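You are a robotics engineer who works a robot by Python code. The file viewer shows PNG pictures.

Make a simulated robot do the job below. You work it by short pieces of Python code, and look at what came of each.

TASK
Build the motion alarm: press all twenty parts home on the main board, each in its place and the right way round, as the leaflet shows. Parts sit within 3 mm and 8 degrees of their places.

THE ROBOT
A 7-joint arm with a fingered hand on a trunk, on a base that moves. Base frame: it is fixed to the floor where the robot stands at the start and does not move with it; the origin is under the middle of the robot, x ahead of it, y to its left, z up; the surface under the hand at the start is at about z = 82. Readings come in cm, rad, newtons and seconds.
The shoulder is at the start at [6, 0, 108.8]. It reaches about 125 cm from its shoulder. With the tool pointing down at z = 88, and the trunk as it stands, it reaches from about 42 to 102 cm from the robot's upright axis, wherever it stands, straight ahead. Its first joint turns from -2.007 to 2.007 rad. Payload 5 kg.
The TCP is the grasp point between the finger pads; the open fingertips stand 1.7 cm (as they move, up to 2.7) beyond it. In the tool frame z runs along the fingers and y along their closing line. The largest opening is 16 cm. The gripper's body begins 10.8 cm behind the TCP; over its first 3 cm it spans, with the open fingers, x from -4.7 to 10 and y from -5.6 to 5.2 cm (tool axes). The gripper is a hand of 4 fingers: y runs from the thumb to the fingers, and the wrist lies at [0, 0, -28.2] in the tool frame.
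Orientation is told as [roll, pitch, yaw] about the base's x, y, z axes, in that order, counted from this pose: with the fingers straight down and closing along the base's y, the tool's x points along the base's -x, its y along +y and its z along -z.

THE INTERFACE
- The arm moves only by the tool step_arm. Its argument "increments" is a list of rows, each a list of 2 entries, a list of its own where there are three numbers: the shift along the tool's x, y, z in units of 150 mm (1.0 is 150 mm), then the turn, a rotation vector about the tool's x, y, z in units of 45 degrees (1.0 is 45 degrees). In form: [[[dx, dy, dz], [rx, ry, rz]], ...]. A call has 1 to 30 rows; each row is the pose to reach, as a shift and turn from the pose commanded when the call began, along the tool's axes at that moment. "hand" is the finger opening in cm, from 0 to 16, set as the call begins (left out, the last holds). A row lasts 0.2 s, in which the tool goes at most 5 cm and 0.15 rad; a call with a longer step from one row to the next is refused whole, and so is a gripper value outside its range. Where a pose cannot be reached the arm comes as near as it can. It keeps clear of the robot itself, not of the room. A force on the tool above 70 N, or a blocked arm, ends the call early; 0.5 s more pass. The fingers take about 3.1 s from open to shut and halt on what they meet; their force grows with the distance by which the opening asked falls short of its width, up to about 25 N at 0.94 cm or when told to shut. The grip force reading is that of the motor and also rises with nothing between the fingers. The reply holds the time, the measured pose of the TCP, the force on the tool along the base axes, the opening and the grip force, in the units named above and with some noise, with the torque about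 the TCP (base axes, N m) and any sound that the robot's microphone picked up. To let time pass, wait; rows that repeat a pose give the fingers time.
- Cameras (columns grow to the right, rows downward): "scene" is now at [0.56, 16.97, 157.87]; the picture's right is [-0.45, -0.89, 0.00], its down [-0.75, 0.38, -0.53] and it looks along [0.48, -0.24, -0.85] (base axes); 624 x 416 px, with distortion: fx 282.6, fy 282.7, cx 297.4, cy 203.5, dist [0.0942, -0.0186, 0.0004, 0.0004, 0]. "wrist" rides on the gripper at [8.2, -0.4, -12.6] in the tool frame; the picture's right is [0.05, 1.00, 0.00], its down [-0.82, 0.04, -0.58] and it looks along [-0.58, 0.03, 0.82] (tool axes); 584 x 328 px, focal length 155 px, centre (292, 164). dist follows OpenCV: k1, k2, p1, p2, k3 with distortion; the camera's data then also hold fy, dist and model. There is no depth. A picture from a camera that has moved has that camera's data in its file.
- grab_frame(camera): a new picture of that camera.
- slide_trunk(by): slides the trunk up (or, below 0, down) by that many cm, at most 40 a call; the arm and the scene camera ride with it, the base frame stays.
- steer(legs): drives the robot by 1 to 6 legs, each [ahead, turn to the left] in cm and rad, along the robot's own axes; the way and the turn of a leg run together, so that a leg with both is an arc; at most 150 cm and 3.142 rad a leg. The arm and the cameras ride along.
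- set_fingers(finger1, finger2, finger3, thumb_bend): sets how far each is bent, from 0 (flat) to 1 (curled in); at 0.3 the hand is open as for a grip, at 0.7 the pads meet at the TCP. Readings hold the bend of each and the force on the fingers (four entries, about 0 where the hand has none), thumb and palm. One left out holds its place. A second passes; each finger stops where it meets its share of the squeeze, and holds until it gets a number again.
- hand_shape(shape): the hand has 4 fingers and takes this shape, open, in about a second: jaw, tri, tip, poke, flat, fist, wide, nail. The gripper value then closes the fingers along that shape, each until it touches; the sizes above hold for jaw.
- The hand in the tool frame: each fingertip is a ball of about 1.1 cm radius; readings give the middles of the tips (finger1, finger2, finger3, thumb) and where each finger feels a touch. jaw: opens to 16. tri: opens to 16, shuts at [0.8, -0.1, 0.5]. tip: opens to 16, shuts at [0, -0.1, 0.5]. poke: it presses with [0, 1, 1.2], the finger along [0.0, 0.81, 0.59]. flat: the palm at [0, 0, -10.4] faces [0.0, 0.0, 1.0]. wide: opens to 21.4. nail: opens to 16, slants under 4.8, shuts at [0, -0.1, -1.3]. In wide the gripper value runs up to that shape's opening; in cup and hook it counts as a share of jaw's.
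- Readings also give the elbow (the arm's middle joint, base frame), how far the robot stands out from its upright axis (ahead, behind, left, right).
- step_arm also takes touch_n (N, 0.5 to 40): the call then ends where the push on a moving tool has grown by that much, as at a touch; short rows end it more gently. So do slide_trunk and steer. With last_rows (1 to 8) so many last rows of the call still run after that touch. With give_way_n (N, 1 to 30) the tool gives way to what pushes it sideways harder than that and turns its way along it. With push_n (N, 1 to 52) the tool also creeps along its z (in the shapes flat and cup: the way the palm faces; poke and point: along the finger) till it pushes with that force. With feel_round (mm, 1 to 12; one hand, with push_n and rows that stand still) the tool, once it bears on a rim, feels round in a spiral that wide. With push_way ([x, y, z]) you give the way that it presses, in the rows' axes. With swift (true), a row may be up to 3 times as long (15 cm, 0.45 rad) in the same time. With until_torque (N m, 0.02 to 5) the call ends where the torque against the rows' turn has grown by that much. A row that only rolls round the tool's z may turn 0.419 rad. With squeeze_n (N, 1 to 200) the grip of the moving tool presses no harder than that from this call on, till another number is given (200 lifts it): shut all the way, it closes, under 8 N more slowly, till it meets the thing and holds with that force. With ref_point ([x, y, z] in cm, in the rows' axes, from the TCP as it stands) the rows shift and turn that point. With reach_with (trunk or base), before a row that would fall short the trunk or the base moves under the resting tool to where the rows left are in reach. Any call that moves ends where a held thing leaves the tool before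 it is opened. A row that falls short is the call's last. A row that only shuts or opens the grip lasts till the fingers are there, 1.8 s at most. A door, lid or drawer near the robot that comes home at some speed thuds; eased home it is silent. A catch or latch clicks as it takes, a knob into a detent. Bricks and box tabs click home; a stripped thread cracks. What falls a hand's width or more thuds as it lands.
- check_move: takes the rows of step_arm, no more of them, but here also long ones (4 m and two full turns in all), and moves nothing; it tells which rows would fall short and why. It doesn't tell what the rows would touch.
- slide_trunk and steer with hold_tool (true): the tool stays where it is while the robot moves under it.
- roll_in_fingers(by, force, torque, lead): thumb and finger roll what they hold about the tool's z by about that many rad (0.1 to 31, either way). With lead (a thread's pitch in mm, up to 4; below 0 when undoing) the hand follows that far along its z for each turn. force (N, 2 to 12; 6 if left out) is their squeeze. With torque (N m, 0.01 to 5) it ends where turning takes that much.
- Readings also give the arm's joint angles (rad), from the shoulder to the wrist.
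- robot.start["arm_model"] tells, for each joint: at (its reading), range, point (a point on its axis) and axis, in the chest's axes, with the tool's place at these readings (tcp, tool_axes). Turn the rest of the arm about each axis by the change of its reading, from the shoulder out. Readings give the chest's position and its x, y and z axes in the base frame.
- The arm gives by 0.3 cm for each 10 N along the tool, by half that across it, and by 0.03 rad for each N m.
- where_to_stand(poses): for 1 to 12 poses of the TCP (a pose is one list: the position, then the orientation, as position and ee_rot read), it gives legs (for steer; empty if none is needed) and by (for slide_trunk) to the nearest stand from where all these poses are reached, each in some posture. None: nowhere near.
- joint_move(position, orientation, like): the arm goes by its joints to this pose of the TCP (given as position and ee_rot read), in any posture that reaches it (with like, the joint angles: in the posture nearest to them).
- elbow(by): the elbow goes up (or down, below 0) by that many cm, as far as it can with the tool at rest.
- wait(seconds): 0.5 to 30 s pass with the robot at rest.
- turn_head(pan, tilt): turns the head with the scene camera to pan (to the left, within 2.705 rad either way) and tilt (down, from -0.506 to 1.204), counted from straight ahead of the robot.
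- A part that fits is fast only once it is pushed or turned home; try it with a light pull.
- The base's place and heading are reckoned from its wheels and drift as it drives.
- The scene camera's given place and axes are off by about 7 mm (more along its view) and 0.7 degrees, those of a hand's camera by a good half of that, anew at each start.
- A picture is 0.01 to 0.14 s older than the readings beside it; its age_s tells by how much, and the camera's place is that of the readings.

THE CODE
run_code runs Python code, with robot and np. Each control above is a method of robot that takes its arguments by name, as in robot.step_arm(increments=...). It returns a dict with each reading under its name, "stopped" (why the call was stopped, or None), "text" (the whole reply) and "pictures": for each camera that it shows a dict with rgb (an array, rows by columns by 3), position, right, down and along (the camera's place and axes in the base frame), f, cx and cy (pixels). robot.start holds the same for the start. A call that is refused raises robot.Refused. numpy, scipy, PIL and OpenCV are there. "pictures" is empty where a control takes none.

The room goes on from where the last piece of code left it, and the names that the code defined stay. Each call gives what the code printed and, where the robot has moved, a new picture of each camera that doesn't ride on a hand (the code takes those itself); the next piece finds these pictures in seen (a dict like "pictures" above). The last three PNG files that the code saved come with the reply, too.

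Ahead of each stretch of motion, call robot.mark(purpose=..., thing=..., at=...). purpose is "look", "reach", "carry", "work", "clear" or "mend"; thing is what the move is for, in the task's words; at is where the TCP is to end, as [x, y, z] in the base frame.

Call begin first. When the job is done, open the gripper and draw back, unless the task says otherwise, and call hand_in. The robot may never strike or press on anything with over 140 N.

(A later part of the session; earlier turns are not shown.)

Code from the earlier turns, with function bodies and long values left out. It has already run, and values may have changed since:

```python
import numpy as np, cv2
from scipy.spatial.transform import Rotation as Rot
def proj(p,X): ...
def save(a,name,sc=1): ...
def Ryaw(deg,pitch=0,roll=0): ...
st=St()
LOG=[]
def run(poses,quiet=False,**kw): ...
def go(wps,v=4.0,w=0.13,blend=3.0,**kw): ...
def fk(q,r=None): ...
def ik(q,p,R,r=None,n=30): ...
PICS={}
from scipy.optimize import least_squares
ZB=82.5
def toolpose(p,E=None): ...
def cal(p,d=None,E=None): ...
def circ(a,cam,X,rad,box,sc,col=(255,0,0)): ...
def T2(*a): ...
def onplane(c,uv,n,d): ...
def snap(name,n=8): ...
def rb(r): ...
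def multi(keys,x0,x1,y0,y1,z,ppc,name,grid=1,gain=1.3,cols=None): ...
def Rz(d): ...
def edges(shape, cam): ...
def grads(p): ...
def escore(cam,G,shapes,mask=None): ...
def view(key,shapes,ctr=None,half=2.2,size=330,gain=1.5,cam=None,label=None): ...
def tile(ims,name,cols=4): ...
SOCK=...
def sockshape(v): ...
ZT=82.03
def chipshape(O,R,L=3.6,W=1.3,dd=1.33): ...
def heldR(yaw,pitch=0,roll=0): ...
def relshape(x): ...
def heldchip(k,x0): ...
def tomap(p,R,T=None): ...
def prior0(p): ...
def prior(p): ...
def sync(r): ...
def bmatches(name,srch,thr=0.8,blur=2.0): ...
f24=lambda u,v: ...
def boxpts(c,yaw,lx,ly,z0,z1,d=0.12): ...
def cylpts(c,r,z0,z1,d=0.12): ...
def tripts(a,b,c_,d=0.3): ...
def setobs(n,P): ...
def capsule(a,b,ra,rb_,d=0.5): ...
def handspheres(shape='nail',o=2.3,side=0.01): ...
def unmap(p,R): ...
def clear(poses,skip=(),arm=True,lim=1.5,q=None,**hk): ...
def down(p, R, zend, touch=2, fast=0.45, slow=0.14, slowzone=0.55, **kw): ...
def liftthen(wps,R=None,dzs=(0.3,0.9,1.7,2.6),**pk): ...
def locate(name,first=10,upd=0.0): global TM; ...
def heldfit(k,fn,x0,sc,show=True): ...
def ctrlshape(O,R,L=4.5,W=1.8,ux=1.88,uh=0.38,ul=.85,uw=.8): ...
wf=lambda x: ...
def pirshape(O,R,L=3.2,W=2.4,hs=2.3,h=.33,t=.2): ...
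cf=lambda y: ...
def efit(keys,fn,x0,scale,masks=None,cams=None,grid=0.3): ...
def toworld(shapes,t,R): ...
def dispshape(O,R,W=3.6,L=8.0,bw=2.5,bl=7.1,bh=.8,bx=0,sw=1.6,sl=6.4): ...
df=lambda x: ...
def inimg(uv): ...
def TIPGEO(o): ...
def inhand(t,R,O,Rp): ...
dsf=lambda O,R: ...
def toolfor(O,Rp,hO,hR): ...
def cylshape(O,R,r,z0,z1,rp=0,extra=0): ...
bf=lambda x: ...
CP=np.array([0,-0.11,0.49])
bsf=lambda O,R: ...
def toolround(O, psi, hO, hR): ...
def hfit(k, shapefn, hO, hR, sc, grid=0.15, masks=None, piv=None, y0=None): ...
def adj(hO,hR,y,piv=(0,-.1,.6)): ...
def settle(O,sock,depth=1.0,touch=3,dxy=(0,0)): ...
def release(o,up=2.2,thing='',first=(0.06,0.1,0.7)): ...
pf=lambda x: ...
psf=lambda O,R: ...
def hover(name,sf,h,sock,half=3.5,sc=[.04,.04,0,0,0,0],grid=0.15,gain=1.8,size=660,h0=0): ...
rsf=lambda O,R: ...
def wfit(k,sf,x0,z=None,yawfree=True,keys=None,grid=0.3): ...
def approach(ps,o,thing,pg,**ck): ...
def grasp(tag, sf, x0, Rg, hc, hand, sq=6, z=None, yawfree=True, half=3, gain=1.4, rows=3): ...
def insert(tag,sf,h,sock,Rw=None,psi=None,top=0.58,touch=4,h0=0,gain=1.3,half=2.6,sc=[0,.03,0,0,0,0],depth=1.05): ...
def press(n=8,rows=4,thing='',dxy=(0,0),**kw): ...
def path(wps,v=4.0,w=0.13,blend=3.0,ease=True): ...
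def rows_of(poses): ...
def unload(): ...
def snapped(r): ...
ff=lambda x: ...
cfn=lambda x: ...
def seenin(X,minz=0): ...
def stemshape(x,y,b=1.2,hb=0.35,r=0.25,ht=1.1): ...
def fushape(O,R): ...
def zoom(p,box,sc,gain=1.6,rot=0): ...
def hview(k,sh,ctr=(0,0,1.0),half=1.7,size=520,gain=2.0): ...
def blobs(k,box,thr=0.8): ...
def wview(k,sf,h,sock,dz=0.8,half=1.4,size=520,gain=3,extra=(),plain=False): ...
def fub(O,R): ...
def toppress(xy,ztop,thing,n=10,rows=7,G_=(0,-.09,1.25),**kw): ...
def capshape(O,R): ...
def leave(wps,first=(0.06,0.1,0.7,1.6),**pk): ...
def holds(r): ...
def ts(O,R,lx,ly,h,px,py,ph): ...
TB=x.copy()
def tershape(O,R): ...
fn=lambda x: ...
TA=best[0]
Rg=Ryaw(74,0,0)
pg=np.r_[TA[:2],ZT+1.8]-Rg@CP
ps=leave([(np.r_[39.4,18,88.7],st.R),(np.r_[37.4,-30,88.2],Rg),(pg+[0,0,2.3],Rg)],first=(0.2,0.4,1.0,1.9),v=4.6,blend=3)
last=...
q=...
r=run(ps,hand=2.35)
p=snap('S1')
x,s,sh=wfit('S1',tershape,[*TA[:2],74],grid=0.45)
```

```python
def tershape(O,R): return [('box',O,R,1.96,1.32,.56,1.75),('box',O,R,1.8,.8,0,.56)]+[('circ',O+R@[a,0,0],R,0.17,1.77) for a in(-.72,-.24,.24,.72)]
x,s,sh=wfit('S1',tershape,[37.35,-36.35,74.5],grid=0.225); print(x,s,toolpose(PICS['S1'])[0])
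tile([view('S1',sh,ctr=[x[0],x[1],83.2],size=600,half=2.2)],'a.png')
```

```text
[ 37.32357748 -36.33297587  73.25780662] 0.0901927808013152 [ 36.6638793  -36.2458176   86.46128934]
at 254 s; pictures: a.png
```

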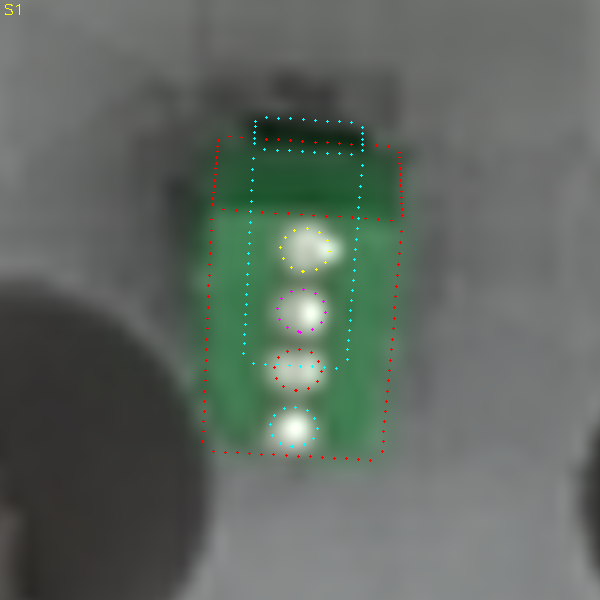

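```python
def tershape(O,R): return [('box',O,R,1.96,1.38,.56,1.75),('box',O,R,1.8,.8,0,.56)]+[('circ',O+R@[a,0,0],R,0.19,1.77) for a in(-.72,-.24,.24,.72)]
def grasp(tag,sf,x0,Rg,hc,hand,sq=6,z=None,yawfree=True,half=3,gain=1.4,rows=3,grid=0.225,cp=None):
    z=ZT if z is None else z; cp=CP if cp is None else np.array(cp)
    t,R=toolpose(PICS[tag+'1']); st.p=(st.p+t)/2; st.R=R; pg=np.r_[x0[:2],z+hc]-Rg@cp
    go([(pg+[0,0,1.0],Rg),(pg,Rg)],v=1.1,blend=0.8)
    p=snap(tag+'2'); x,s,sh=wfit(tag+'2',sf,x0,z,yawfree,grid=grid); t,R=toolpose(p); e=np.r_[x[:2],z+hc]-(t+R@cp); print('   err',np.round(e,2),round(s,3))
    ims=[view(tag+'2',sh,ctr=np.r_[x[:2],z+hc],size=440,half=half,gain=gain)]
    st.p,st.R=t,R; e[2]*=0.6
    r=run([(t+e*0.85,R)]*rows,hand=hand,squeeze_n=sq); rb(r)
    p=snap(tag+'3'); x,s,sh=wfit(tag+'3',sf,x,z,yawfree,grid=0.15); t,R=toolpose(p); h=inhand(t,R,np.r_[x[:2],z],Rz(x[2])); print('   part',np.round(x,2),'in hand',np.round(h[0],2),round(s,3))
    ims.append(view(tag+'3',sh,ctr=np.r_[x[:2],z+hc],size=440,half=half,gain=gain)); st.p,st.R=t,R
    return h,ims,r
Rg=Ryaw(73.5,0,0)
hT,ims,r=grasp('S',tershape,x,Rg,1.8,0.2,sq=6,half=2.5)
tile(ims,'a.png')
```

```text
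t 254.6 pos [36.85, -36.18, 84.22] rot° [ 0.2 -0.1 73.2] F [0.8, -0.6, 0.0] w 2.42 gf 0.1 stop None
  >> joints allow a turn about the tool's z of: [4.712, -2.269]
   err [0.09 0.04 0.17] 0.078
t 255.7 pos [37.04, -36.24, 84.45] rot° [ 0.2 -0.1 73.2] F [-0.5, -0.1, -0.1] w 1.25 gf 6.2 stop None
  >> mean force: [-0.08, -0.31, 0.39]
  >> touch: [-, [0.0, 0.63, 0.56], -, [0.12, -0.79, 0.49]]
  >> joints allow a turn about the tool's z of: [4.712, -2.269]
   tips [-0.03, 1.53, 0.56] [-0.06, -1.88, 0.37] ff [0.0, 1.7, 0.0, 0.0, 1.8, 0.0] T [-0.01, 0.0, -0.03]
   part [ 37.39 -36.24  73.78] in hand [-0.04 -0.13  2.34] 0.084
at 256 s; pictures: scene, a.png
```

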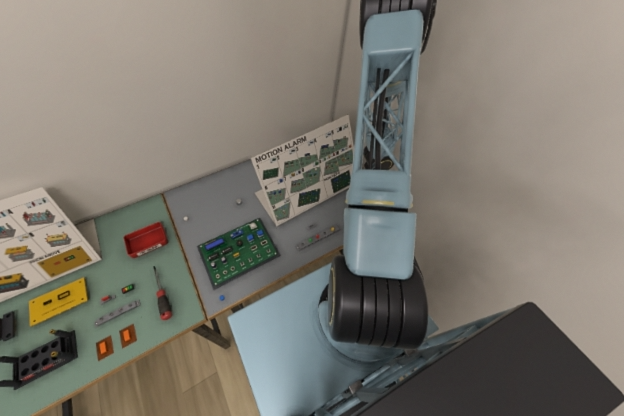

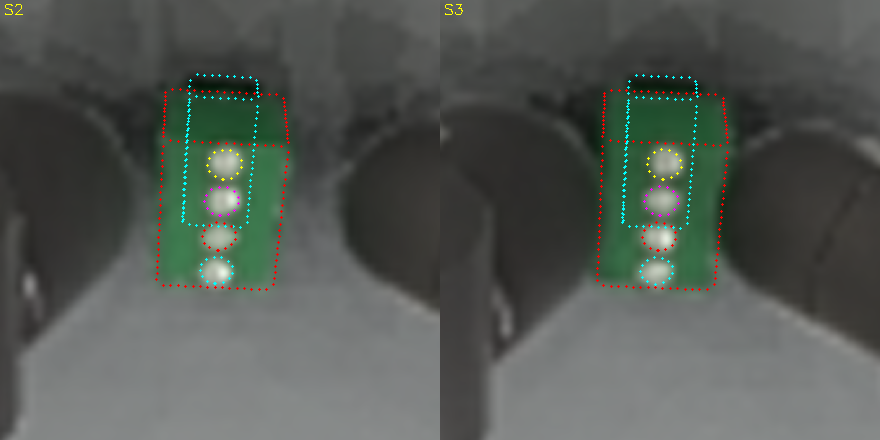

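```python
setobs('terA',None)
pp,Rp=toolfor(np.r_[SOCK['ter1'][1:3],ZB+0.56+0.8],Rz(91),*hT)
ps=liftthen([(np.r_[37.6,-30,88.0],st.R),(np.r_[39.4,6.5,88.6],Rp),(pp,Rp)],dzs=(0.04,0.25,0.75,1.6),v=4.4,blend=3)
clear(ps,shape='tip',o=1.1,side=.26)
robot.mark(purpose='carry',thing='terminal block',at=list(map(float,pp-[0,0,1.0])))
r=run(ps); rb(r)
h2,B,im=hover('S4',tershape,hT,'ter1',sc=[.04,.04,0,1.5,1.5,1.],h0=0,gain=1.8,half=2.8,size=520)
tile([im,hview('S3',tershape(*hT),ctr=(0,0,1.2),half=1.8),hview('S4',tershape(*hT),ctr=(0,0,1.2),half=1.8),hview('S4',tershape(*h2),ctr=(0,0,1.2),half=1.8)],'a.png',2)
```

```text
clear(17): [('th-rel1', 0.59, 16), ('f2-table', 0.69, 0), ('th-table', 0.8, 0), ('f1-table', 0.87, 0), ('f3-table', 0.88, 0)] q [ 0.28  1.03  0.56  2.33 -1.85  0.49 -1.24]
t 259.6 pos [39.54, 10.42, 87.25] rot° [-0.1  0.  90.5] F [-0.1, -0.6, -0.1] w 1.16 gf 5.8 stop None
  >> touch: [-, [0.02, 0.61, 0.6], -, [0.02, -0.78, 0.42]]
  >> joints allow a turn about the tool's z of: [4.538, -2.967]
   tips [-0.03, 1.53, 0.56] [0.04, -1.71, 0.26] ff [0.0, 4.5, 0.1, 0.1, 4.4, 0.0] T [-0.01, 0.01, 0.01]
S4 n 13 res 0.14 E [-0.07  0.08  0.04] [-0.0001  0.0006 -0.0012] tcp [39.55 10.46 87.19] [-1.000e-02 -1.000e-02  9.052e+01]
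S4 held corr [-0.  0.  0.  0.  0. -0.] 0.088
   foot [39.68 10.5  84.85] [-0.2  0.1 91. ] err [-0.02 -0.02] over board 1.23
at 260 s; pictures: scene, a.png
```

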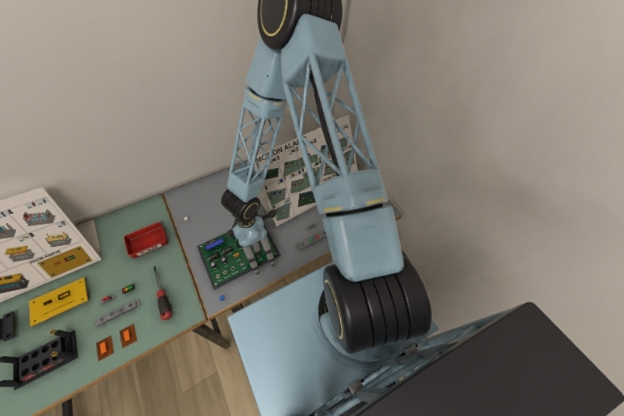

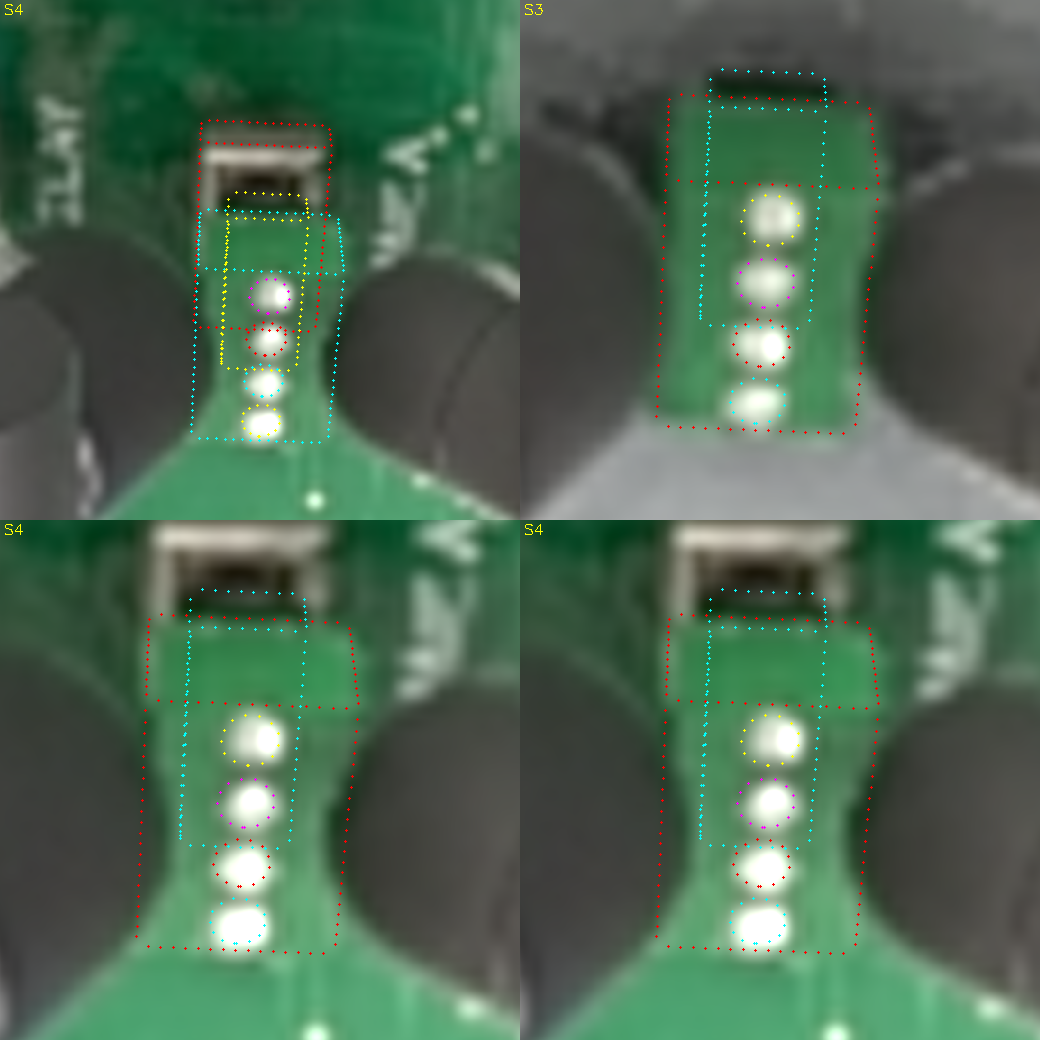

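```python
hT2=adj(*hT,[-.02,0.01,-.02,0,0,0])
r,B,ims=insert('S',tershape,hT2,'ter1',Rw=Rz(91),top=0.56,h0=0,touch=3,gain=1.8,sc=[0,.01,0,0,0,0],depth=0.72)
tile(ims,'a.png')
```

```text
S5 n 14 res 0.22 E [-0.15  0.04  0.  ] [ 0.0017 -0.0005  0.0001] tcp [39.53 10.49 86.6 ] [-8.000e-02 -1.900e-01  9.055e+01]
S5 held corr [0. 0. 0. 0. 0. 0.] 0.09
   foot [39.65 10.56 84.28] [-0.3 -0.1 91. ] err [-0.05  0.05] over board 0.67
t 262.2 pos [39.51, 10.33, 86.39] rot° [-0.1 -0.1 90.5] F [-0.1, -0.2, 2.8] w 1.2 gf 6.8 stop stopped in row 6: the force on the tool changed by as much as was asked; the commanded pose now lies on the row's line, as far along as the tool got
  >> touch: [-, [-0.06, 0.58, 0.54], -, [0.01, -0.78, 0.48]]
  >> joints allow a turn about the tool's z of: [4.538, -2.967]
  >> stopped in row 6: the force on the tool changed by as much as was asked; the commanded pose now lies on the row's line, as far along as the tool got
   tips [0.03, 1.46, 0.61] [0.04, -1.71, 0.26] ff [0.0, 5.6, 0.0, 0.1, 5.6, 0.0] T [-0.03, 0.03, 0.03]
S6 n 15 res 0.2 E [-0.09  0.12  0.01] [ 0.0001  0.0002 -0.0012] tcp [39.57 10.44 86.34] [-2.000e-02 -8.000e-02  9.053e+01]
S6 held corr [0.   0.01 0.   0.   0.   0.  ] 0.099
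   foot [39.68 10.5  84.02] [-0.2  0.  91. ] err [-0.02 -0.01] over board 0.41
at 262 s; pictures: scene, a.png
```

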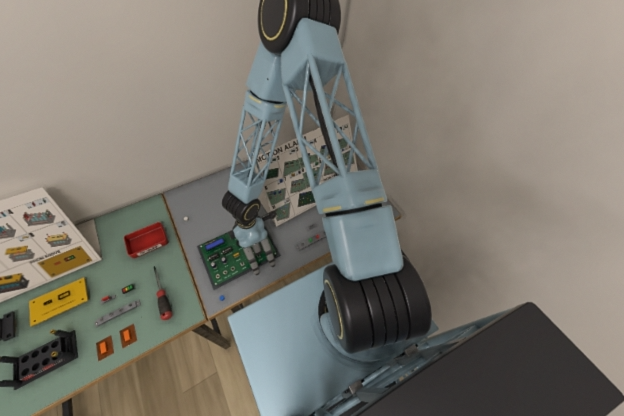

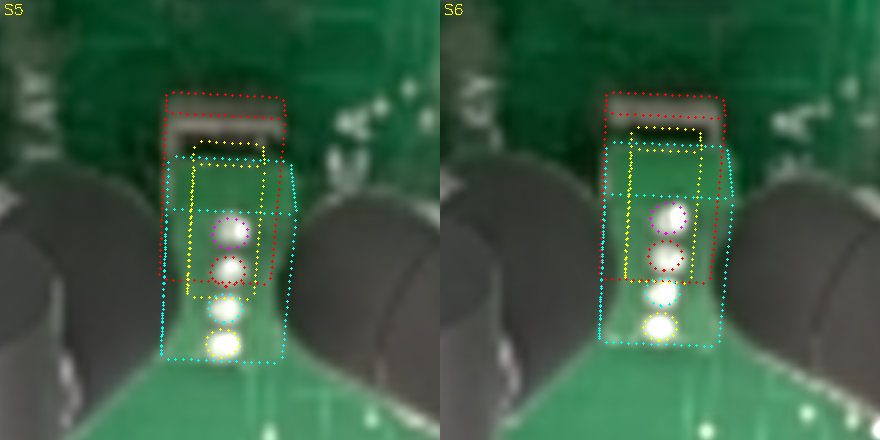

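```python
R=st.R.copy(); p0=st.p.copy(); G_=np.array([0,-.1,1.5])
pt=np.r_[SOCK['ter1'][1:3],ZB+.41+1.77]-R@G_; print(p0,pt)
robot.mark(purpose='work',thing='terminal block',at=list(map(float,pt-[0,0,.4])))
r=run([(p0+[0,0,.0],R),(p0+[-.03,0,.08],R),(p0+[-.05,0,.6],R),(pt+[0,0,.3],R)],hand=1.75)
p=snap('S7'); t,R_=locate('S7')
fn=lambda x:tershape(np.array([x[0],x[1],ZB+x[2]]),Rot.from_euler('xyz',[x[3],x[4],x[5]],degrees=True).as_matrix())
x,s=efit(['S7'],lambda x:fn([39.7+x[0],10.51+x[1],x[2],0,0,91+x[3]]),[0,0,.2,0],[.03,.0,.08,1],grid=0); print(x,s)
tile([view('S7',sockshape(SOCK['ter1'])+fn([39.7+x[0],10.51+x[1],x[2],0,0,91+x[3]]),size=520,half=2.4,gain=1.8),view('S7',[],ctr=[39.7,10.5,ZB],size=520,half=2.4,gain=1.8)],'a.png')
```

```text
[39.5673604  10.44472591 86.34117416] [39.59742725 10.5099581  87.29365422]
t 264.1 pos [39.4, 10.57, 87.58] rot° [-0.1 -0.1 90.5] F [-0.5, -0.7, -1.2] w 1.72 gf 0.1 stop None
  >> joints allow a turn about the tool's z of: [4.538, -2.967]
S7 n 15 res 0.19 E [-0.08  0.09  0.03] [-0.0008 -0.0002 -0.0001] tcp [39.43 10.62 87.58] [-4.000e-02 -1.100e-01  9.059e+01]
[-0.00151948  0.          0.41423965  0.64277162] 0.07979712329416255
at 264 s; pictures: scene, a.png
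```

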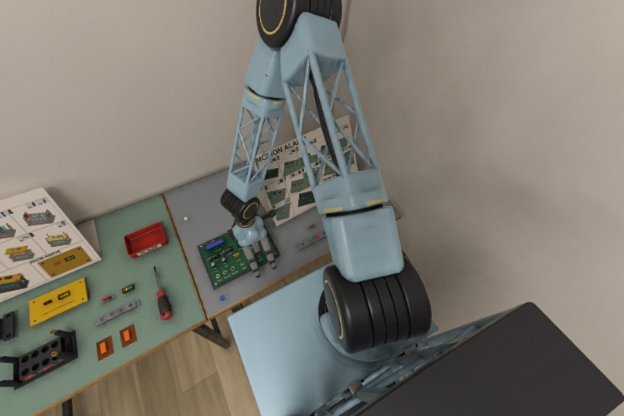

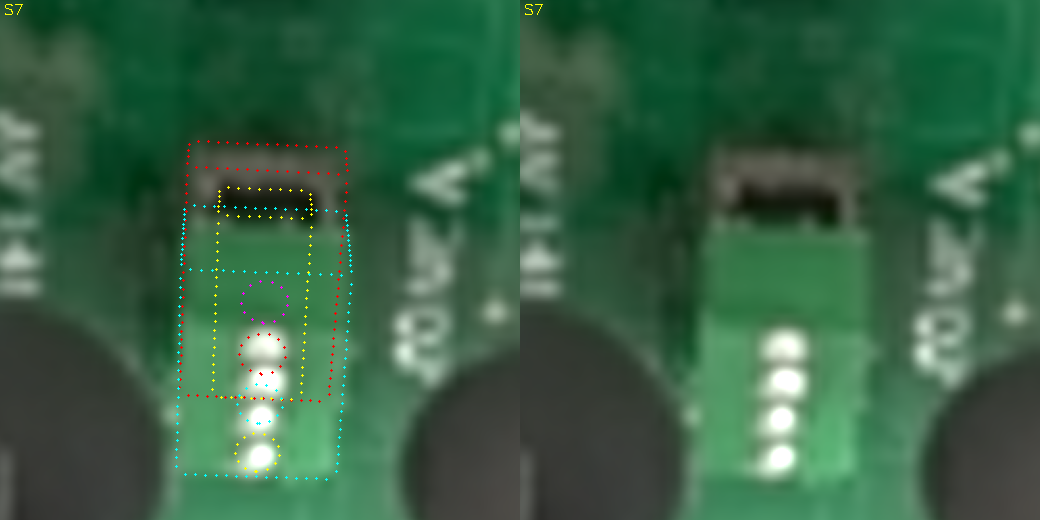

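```python
cam=cal(PICS['S7']); ctr=np.array([39.7,10.5,ZB]); uv=proj(cam,ctr)[0]; Z=(ctr-cam['position'])@cam['along']; h=2.4*cam['f']/Z; sc=520/(2*h)
P2=lambda a:np.array(a,float)/sc+uv-h
obs=P2([(266,346),(267,381),(260,419),(259,458),(188,229),(347,231),(182,326),(345,330),(177,474),(336,483),(218,193),(318,195)])
M=np.array([(-.72,0,1.77),(-.24,0,1.77),(.24,0,1.77),(.72,0,1.77),(-.98,-.69,.56),(-.98,.69,.56),(-.98,-.69,1.75),(-.98,.69,1.75),(.98,-.69,1.75),(.98,.69,1.75),(-.9,-.4,0),(-.9,.4,0)])
def pose(x): return np.array([x[0],x[1],ZB+x[2]]),Rz(x[5])@Rot.from_euler('xy',x[3:5],degrees=True).as_matrix()
def res(x): O,R=pose(x); return np.r_[(proj(cam,O+M@R.T)-obs).ravel(),(x[2]-0.27)*8,(x[0]-39.7)*8]
s=least_squares(res,[39.7,10.5,.25,0,12,91]); print(np.round(s.x,2),np.round(s.fun,1))
O,R_=pose(s.x); print(np.round(O+M@R_.T-[0,0,ZB],2))
tile([view('S7',sockshape(SOCK['ter1'])+tershape(O,R_),size=520,half=2.4,gain=1.8)]+[view(k,sockshape(SOCK['ter1']),size=520,half=2,gain=1.3) for k in('B1','N4','K4','J4','P4')],'a.png',3)
```

```text
[3.968e+01 1.042e+01 2.400e-01 9.000e-02 1.661e+01 9.186e+01] [-0.1  0.2 -0.3  0.6  0.   0.6 -0.1  0.4 -0.1 -0.5  0.1 -0.2 -0.  -0.3
  0.4 -0.2  0.2  0.3 -0.1 -0.   0.3 -0.4 -0.4 -0.4 -0.2 -0.2]
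[[39.69 10.24  2.14]
 [39.67 10.7   2.01]
 [39.66 11.16  1.87]
 [39.64 11.62  1.73]
 [40.39  9.66  1.06]
 [39.01  9.62  1.06]
 [40.38 10.    2.2 ]
 [39.    9.96  2.2 ]
 [40.32 11.88  1.64]
 [38.94 11.84  1.64]
 [40.1   9.57  0.5 ]
 [39.3   9.55  0.5 ]]
at 264 s; pictures: a.png
```

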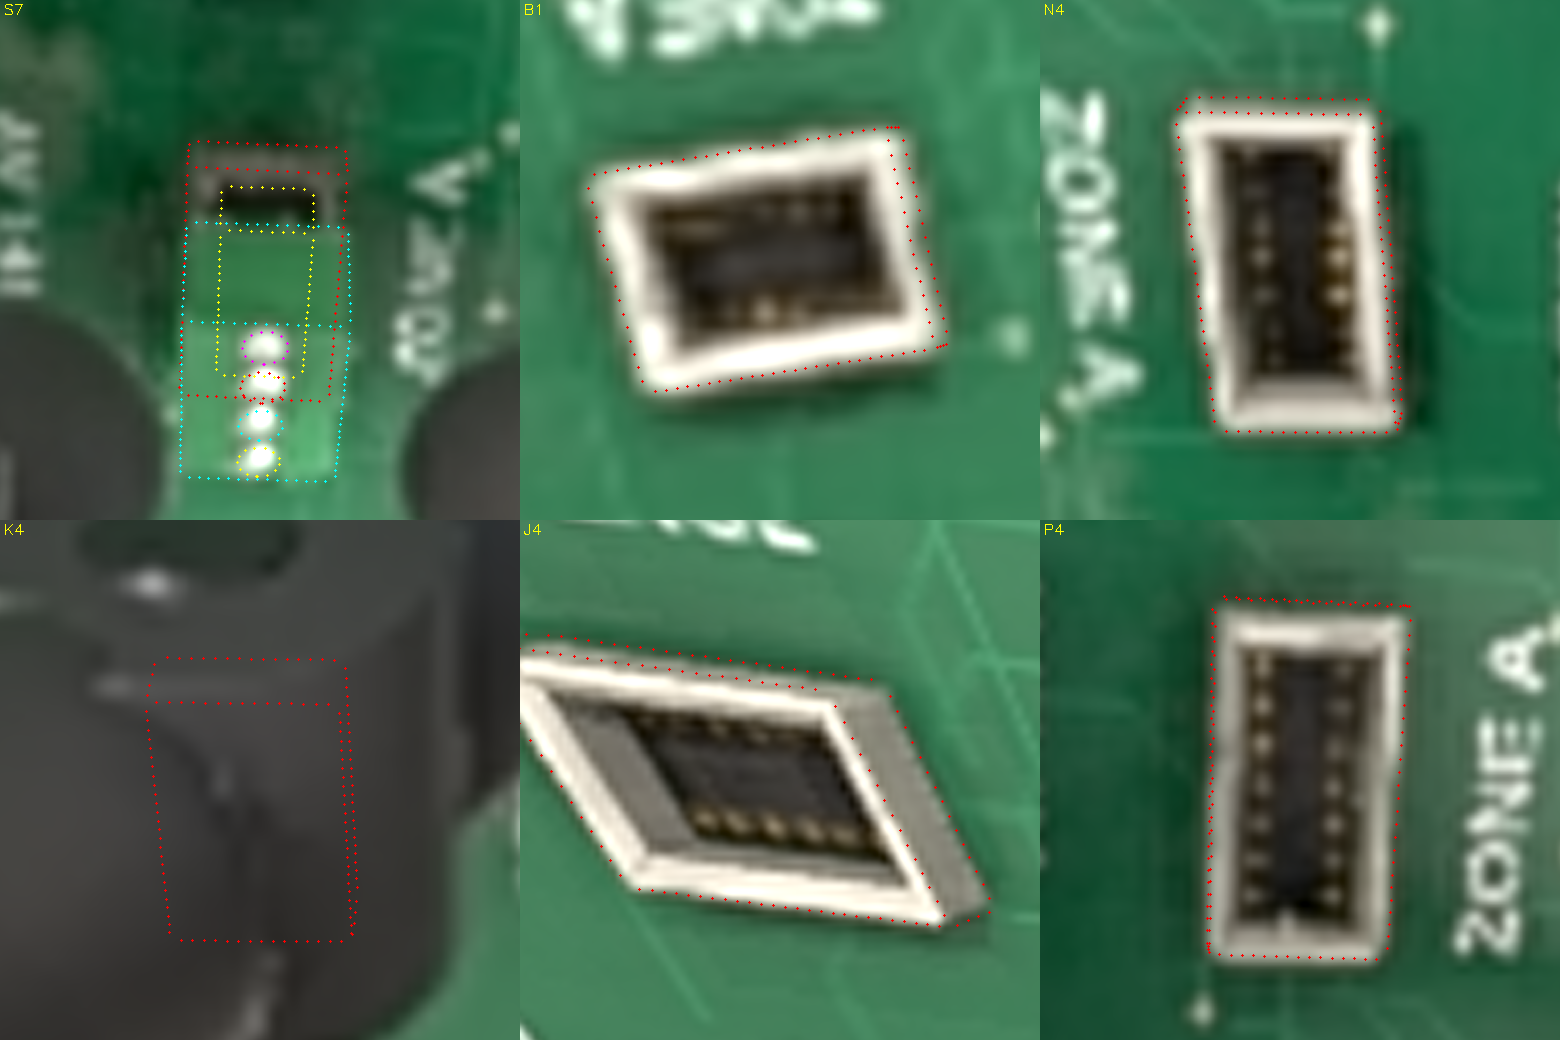

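```python
st.p,st.R=toolpose(PICS['S7']); R=st.R.copy(); z=st.p[2]
robot.mark(purpose='mend',thing='terminal block',at=[39.58,9.95,86.85])
ps=[(np.r_[39.58,y,z],R) for y in(10.3,10.12,10.12,10.12,10.12,10.1,10.02,9.94,9.9)]
r=run(ps,push_n=8,push_way=list(R.T@[0,0,-1.]),hand=0,squeeze_n=10); rb(r)
p=snap('S8'); t,R_=locate('S8')
tile([view('S8',sockshape(SOCK['ter1'])+tershape(np.r_[39.7,10.55,ZB],Rz(91)),size=520,half=2.4,gain=1.8),view('S8',[],ctr=[39.7,10.5,ZB],size=520,half=2.4,gain=1.8)],'a.png')
```

```text
t 266.4 pos [39.54, 9.81, 87.62] rot° [-0.1 -0.1 90.5] F [-0.8, 1.7, 10.1] w 0.0 gf 9.9 stop None
  >> joints allow a turn about the tool's z of: [4.538, -2.793]
   tips [-0.03, 0.83, 0.54] [0.07, -1.0, 0.3] ff [0.0, 0.0, 0.0, 0.0, 0.1, 0.0] T [0.0, 0.03, 0.0]
S8 n 14 res 0.24 E [-0.07  0.08 -0.03] [ 0.0008 -0.0001 -0.0001] tcp [39.54  9.87 87.49] [-3.000e-02 -1.700e-01  9.056e+01]
at 266 s; pictures: scene, a.png
```

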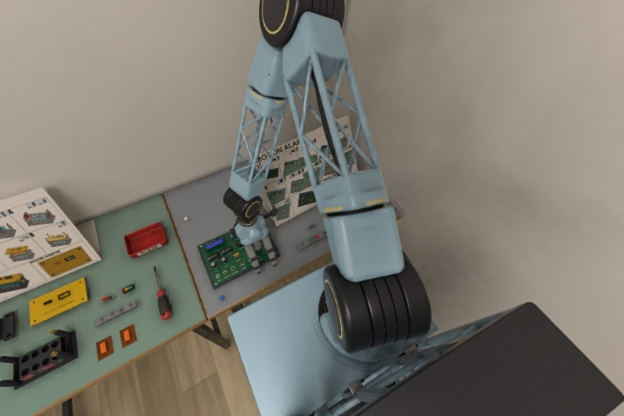

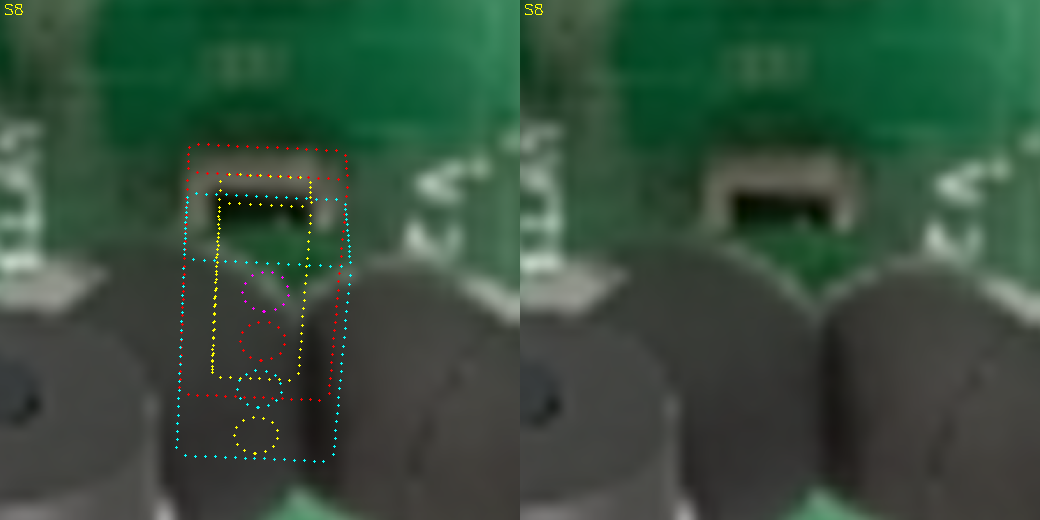

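```python
def tilted(a,y=9.6,z=.41):
    R=Rz(91.5)@Rot.from_euler('y',a,degrees=True).as_matrix(); O=np.array([39.69,y,ZB+z])-R@[-.9,0,0]; return O,R
tile([view('S8',tershape(*tilted(a))[:2],ctr=[39.7,9.8,ZB+.7],size=390,half=1.3,gain=2.5,label='S8 %d'%a) for a in(16,10,5,0)]+[view('S7',tershape(*tilted(a))[:2],ctr=[39.7,9.8,ZB+.7],size=390,half=1.3,gain=2.5,label='S7 %d'%a) for a in(16,12)]+[view(k,[],ctr=[39.7,9.8,ZB+.7],size=390,half=1.3,gain=2.5) for k in('S8','S6')],'a.png',4)
print(r['text'])
```

```text
clock: 266.4
position: [39.54, 9.81, 87.62]
ee_rot: [-0.001, -0.002, 1.579]
ft_force: [-0.8, 1.7, 10.1]
ft_torque: [0.0, 0.03, 0.0]
gripper_width: 0.0
grasp_force: 9.9
shape: tip
bend: [0.23, 0.71, 0.26, 0.7]
finger forces: [0.0, 0.0, 0.0, 0.0, 0.1, 0.0]
fingertips: [[2.99, 9.92, 0.34], [-0.03, 0.83, 0.54], [-3.0, 9.67, 0.37], [0.07, -1.0, 0.3]]
joint angles: [0.258, 1.011, 0.517, 2.34, -1.874, 0.45, -1.216]
elbow: [42.73, -9.55, 157.83]
joints allow a turn about the tool's z of: [4.538, -2.793]
trunk travel left (down, up): [-69.8, 29.2]
robot x, y, heading: [-7.01, -0.05, -0.009]
stands out: [57.4, 31.0, 35.0, 35.0]
chest position: [-6.99, -0.05, 134.35]
chest axes: [[1.0, -0.0059, 0.0003], [0.0059, 1.0, 0.0], [-0.0003, 0.0, 1.0]]
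head pan, tilt: [-0.471, 1.007]
at 266 s; pictures: a.png
```

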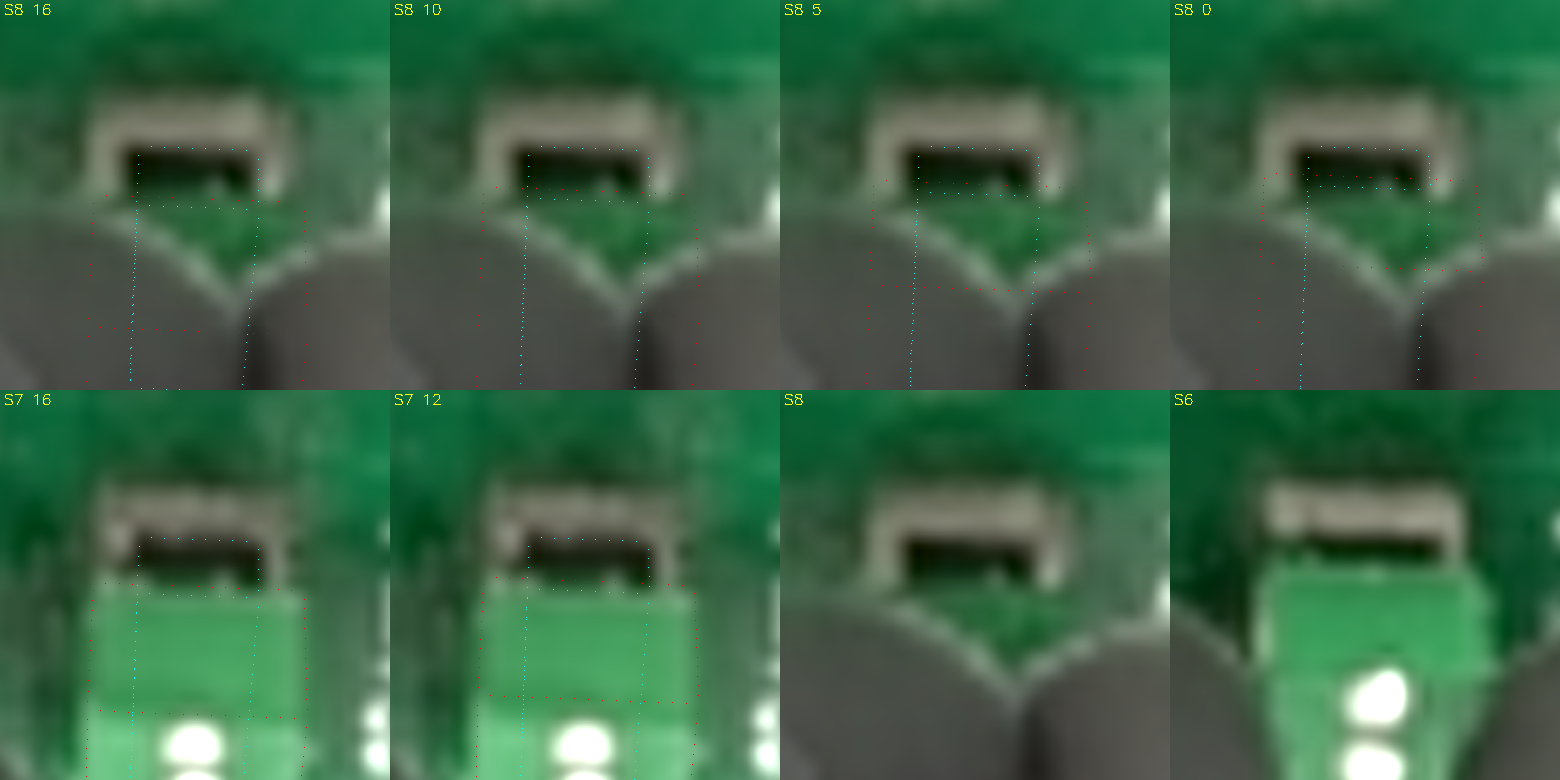

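```python
sync(st.r); unload(); R=st.R.copy(); p0=st.p.copy()
robot.mark(purpose='mend',thing='terminal block',at=[39.58,9.55,86.85])
ps=[(p0+[0,-d,0],R) for d in(0.1,0.2,0.28,0.34,0.34,0.34)]
r=run(ps,push_n=8,push_way=list(R.T@[0,0,-1.])); rb(r)
p=snap('S9'); t,R_=locate('S9')
tile([view('S9',tershape(*tilted(a,y,z))[:2],ctr=[39.7,9.8,ZB+.7],size=390,half=1.3,gain=2.5,label='S9 %d %g'%(a,z)) for a,y,z in((10,9.6,.41),(0,9.6,.41),(0,9.66,0))]+[view('S9',[],ctr=[39.7,9.8,ZB+.7],size=390,half=1.3,gain=2.5)],'a.png',4)
```

```text
t 267.8 pos [39.59, 9.48, 87.54] rot° [-0.2 -0.1 90.6] F [0.7, 0.2, 9.0] w 0.0 gf 9.2 stop None
  >> mean force: [-0.09, -0.11, 7.09]
  >> joints allow a turn about the tool's z of: [4.538, -2.793]
   tips [-0.03, 0.83, 0.54] [0.07, -1.0, 0.3] ff [0.0, 0.1, 0.0, 0.0, 0.0, 0.0] T [0.02, -0.05, -0.04]
S9 n 13 res 0.22 E [-0.06  0.01  0.08] [ 0.0005  0.0019 -0.0011] tcp [39.58  9.48 87.49] [-3.000e-02 -1.200e-01  9.061e+01]
at 268 s; pictures: scene, a.png
```

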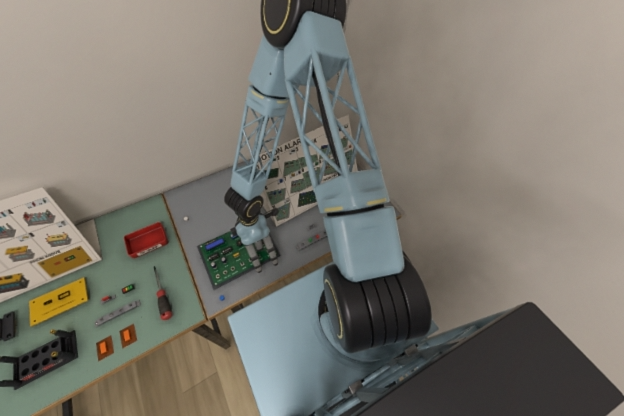

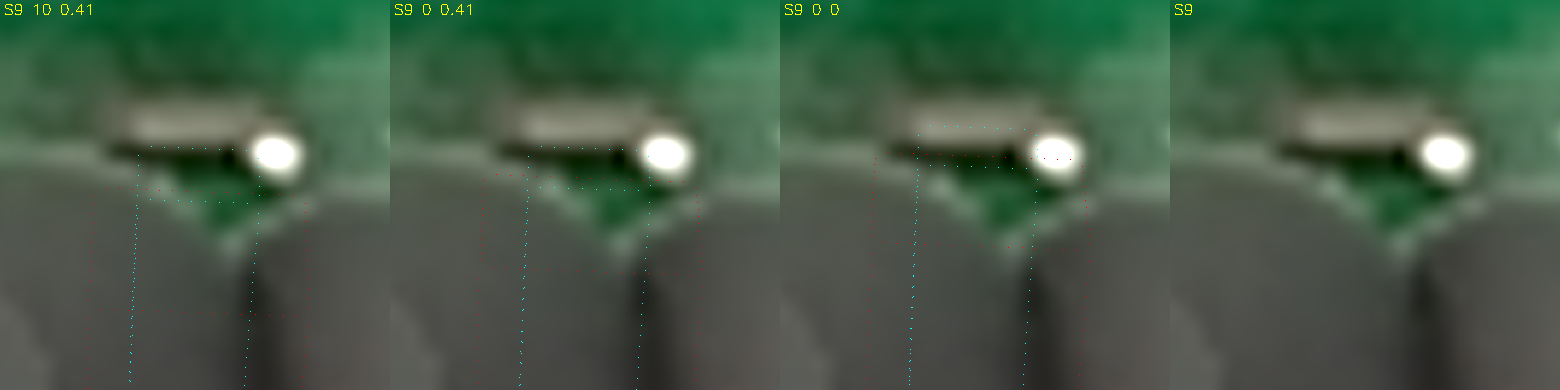

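```python
sync(st.r); R=st.R.copy(); p0=st.p.copy()-[0,0,0.12]
robot.mark(purpose='mend',thing='terminal block',at=[39.58,10.35,87.3])
ps=[(p0+[0,d,0],R) for d in(0.2,0.42,0.62,0.78,0.9,0.9)]
r=run(ps,push_n=4,push_way=list(R.T@[0,0,-1.])); rb(r)
p=snap('S10'); t,R_=locate('S10')
tile([view('S10',tershape(*tilted(a,y,z))[:2],ctr=[39.7,9.8,ZB+.7],size=390,half=1.3,gain=2.5,label='S10 %d %g'%(a,z)) for a,y,z in((16,9.6,.41),(16,9.72,.41),(0,9.66,0))]+[view('S10',[],ctr=[39.7,9.8,ZB+.7],size=390,half=1.3,gain=2.5)],'a.png',4)
```

```text
t 269.4 pos [39.46, 10.44, 87.22] rot° [-0.1 -0.1 90.5] F [-0.5, -0.5, 2.3] w 0.0 gf 9.4 stop None
  >> joints allow a turn about the tool's z of: [4.538, -2.967]
   tips [-0.03, 0.83, 0.54] [0.07, -1.0, 0.3] ff [0.0, 0.0, 0.0, 0.0, 0.1, 0.1] T [-0.02, 0.02, -0.01]
S10 n 13 res 0.13 E [0.   0.04 0.03] [ 0.0003  0.0004 -0.0006] tcp [39.59 10.42 87.19] [-4.000e-02 -1.100e-01  9.058e+01]
at 269 s; pictures: scene, a.png
```

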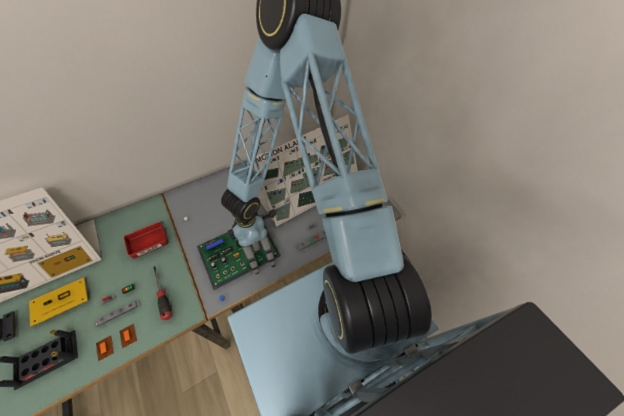

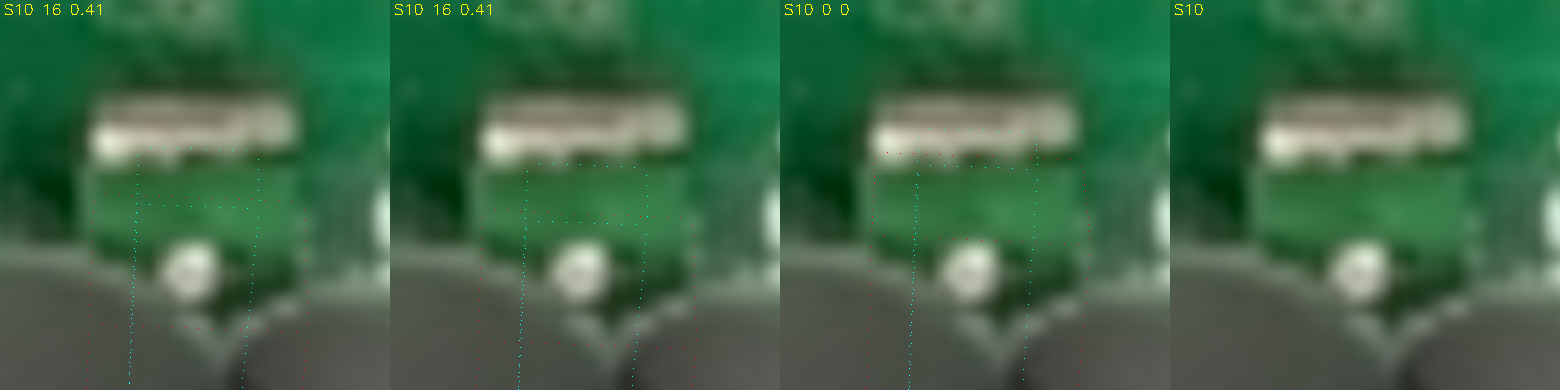

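```python
sync(st.r); unload()
r=press(13,rows=5,thing='terminal block',dxy=(0.03,0.08))
p=snap('S11'); t,R_=locate('S11')
tile([view('S11',tershape(*tilted(0,9.66,0))[:2],ctr=[39.7,9.8,ZB+.7],size=390,half=1.3,gain=2.5),view('S11',[],ctr=[39.7,9.8,ZB+.7],size=390,half=1.3,gain=2.5)],'a.png',4)
```

```text
t 270.6 pos [39.44, 10.35, 87.12] rot° [ 0.1  0.  90.5] F [-2.4, -3.3, 13.1] w 0.0 gf 10.1 stop None
  >> mean force: [-1.86, -2.66, 13.04]
  >> joints allow a turn about the tool's z of: [4.538, -2.967]
  >> heard: snap
   tips [-0.02, 0.63, 0.51] [0.07, -1.0, 0.3] ff [0.0, 0.0, 0.1, 0.0, 0.1, 0.0] T [-0.09, 0.11, 0.01]
S11 n 14 res 0.21 E [-0.04  0.08  0.04] [ 0.0013 -0.0004 -0.0005] tcp [39.49 10.42 87.09] [ 6.000e-02 -7.000e-02  9.054e+01]
at 271 s; pictures: scene, a.png
```

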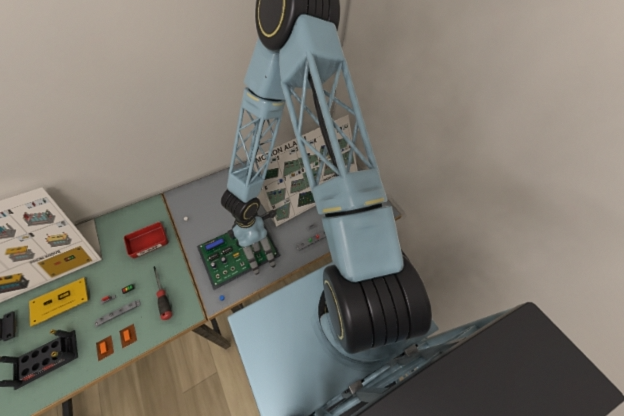

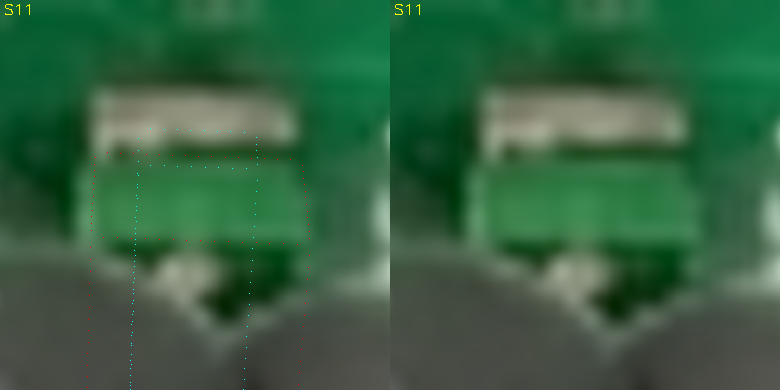

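```python
setobs('ter1',boxpts((39.7,10.57),91,1.96,1.38,ZB+.5,ZB+1.78))
sync(st.r); unload()
Rg=Ryaw(-12.6,0,0); pg=np.r_[TB[:2],ZT+1.8]-Rg@CP
ps=leave([(np.r_[47,12,90.0],Ryaw(78)),(np.r_[71,10,90.5],Ryaw(8)),(np.r_[73.7,-8,88.2],Rg),(pg+[0,0,2.3],Rg)],first=(0.45,1.3),v=4.6,w=0.14,blend=6)
q=clear(ps,shape='tip',o=2.4,lim=3); clear([(pg,Rg)],shape='tip',o=2.4,q=q,lim=3)
print(robot.check_move(increments=rows_of([ps[6],ps[11],ps[-1],(pg,Rg)]))['text'])
```

```text
clear(19): [('th-rel1', 0.02, 0), ('th-ter1', 0.92, 0), ('f2-ter1', 0.95, 0), ('f2-s_stop', 1.08, 0), ('f3-backwall', 1.09, 18), ('wrist-backwall', 1.24, 18), ('th-s_rel1', 1.4, 0), ('f2-terB', 1.72, 18), ('th-terB', 1.76, 17), ('f2-s_ter1', 1.79, 0), ('f2-board', 1.8, 0), ('th-s_ter1', 1.84, 0), ('th-board', 1.92, 0), ('f2-rel1', 2.29, 3), ('th-rel2', 2.29, 0), ('fore-backwall', 2.4, 18), ('palm-backwall', 2.46, 18), ('th-buz', 2.48, 0), ('f2-s_test', 2.66, 0), ('f2-buz', 2.84, 3), ('th-s_rel2', 2.86, 0), ('f2-table', 2.89, 18), ('f2-bbase', 2.92, 0), ('th-s_ter2', 2.93, 0), ('cam-leaflet', 2.93, 8), ('f2-s_ter2', 2.96, 0)] q [ 0.47  1.22  0.49  1.42 -0.76  0.7  -1.01]
clear(1): [('th-terB', 0.52, 0), ('f2-table', 0.59, 0), ('f2-terB', 0.65, 0), ('th-table', 0.71, 0), ('f3-backwall', 1.09, 0), ('wrist-backwall', 1.24, 0), ('fore-backwall', 2.4, 0), ('palm-backwall', 2.46, 0), ('f1-table', 2.56, 0), ('f3-table', 2.56, 0)] q [ 0.46  1.25  0.48  1.4  -0.77  0.68 -1.01]
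every row is in reach
fingertips at the last pose, as now bent (base frame): [[73.3, -2.2, 84.0], [74.2, -11.8, 83.8], [79.1, -4.0, 83.9], [73.8, -13.4, 84.0]]
at 271 s; pictures: scene
```

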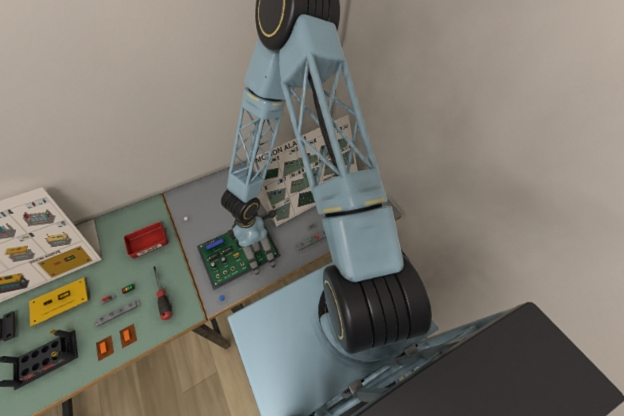

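```python
Rg=Ryaw(-12.6,-3,0); pg=np.r_[TB[:2],ZT+1.8]-Rg@CP
ps=leave([(np.r_[47,12.5,90.0],Ryaw(78)),(np.r_[71,10.5,90.5],Ryaw(8,-1)),(np.r_[73.7,-8,88.2],Rg),(pg+[0,0,2.3],Rg)],first=(0.6,1.5),v=4.6,w=0.14,blend=6)
q=clear(ps,shape='tip',o=2.4,lim=1.5)
robot.mark(purpose='reach',thing='terminal block',at=list(map(float,pg)))
r=run(ps,hand=2.5); print(r['elbow'])
p=snap('T1'); x,s,sh=wfit('T1',tershape,TB[:3],grid=0.3); print(x,s,toolpose(p)[0],st.p)
save(cv2.resize(p['rgb'],None,fx=2,fy=2,interpolation=cv2.INTER_CUBIC),'b.png')
tile([view('T1',sh,ctr=[x[0],x[1],83.2],size=500,half=2.6)],'a.png')
```

```text
clear(19): [('th-rel1', 0.15, 0), ('th-ter1', 1.02, 0), ('f2-ter1', 1.03, 0), ('f2-s_stop', 1.21, 0), ('f3-backwall', 1.22, 18)] q [ 0.46  1.19  0.47  1.47 -0.8   0.62 -0.96]
t 274.9 pos [74.12, -12.83, 86.61] rot° [  0.   -2.7 -12.8] F [0.0, 0.1, 0.6] w 2.4 gf 0.1 stop None
  >> joints allow a turn about the tool's z of: [5.236, -2.269]
[42.49, -20.64, 148.8]
[ 74.08596718 -12.99367606 -11.53356674] 0.07077460547956653 [ 74.32772939 -12.8002568   86.53347187] [ 74.10402371 -12.58332829  86.61932847]
at 275 s; pictures: scene, b.png, a.png
```

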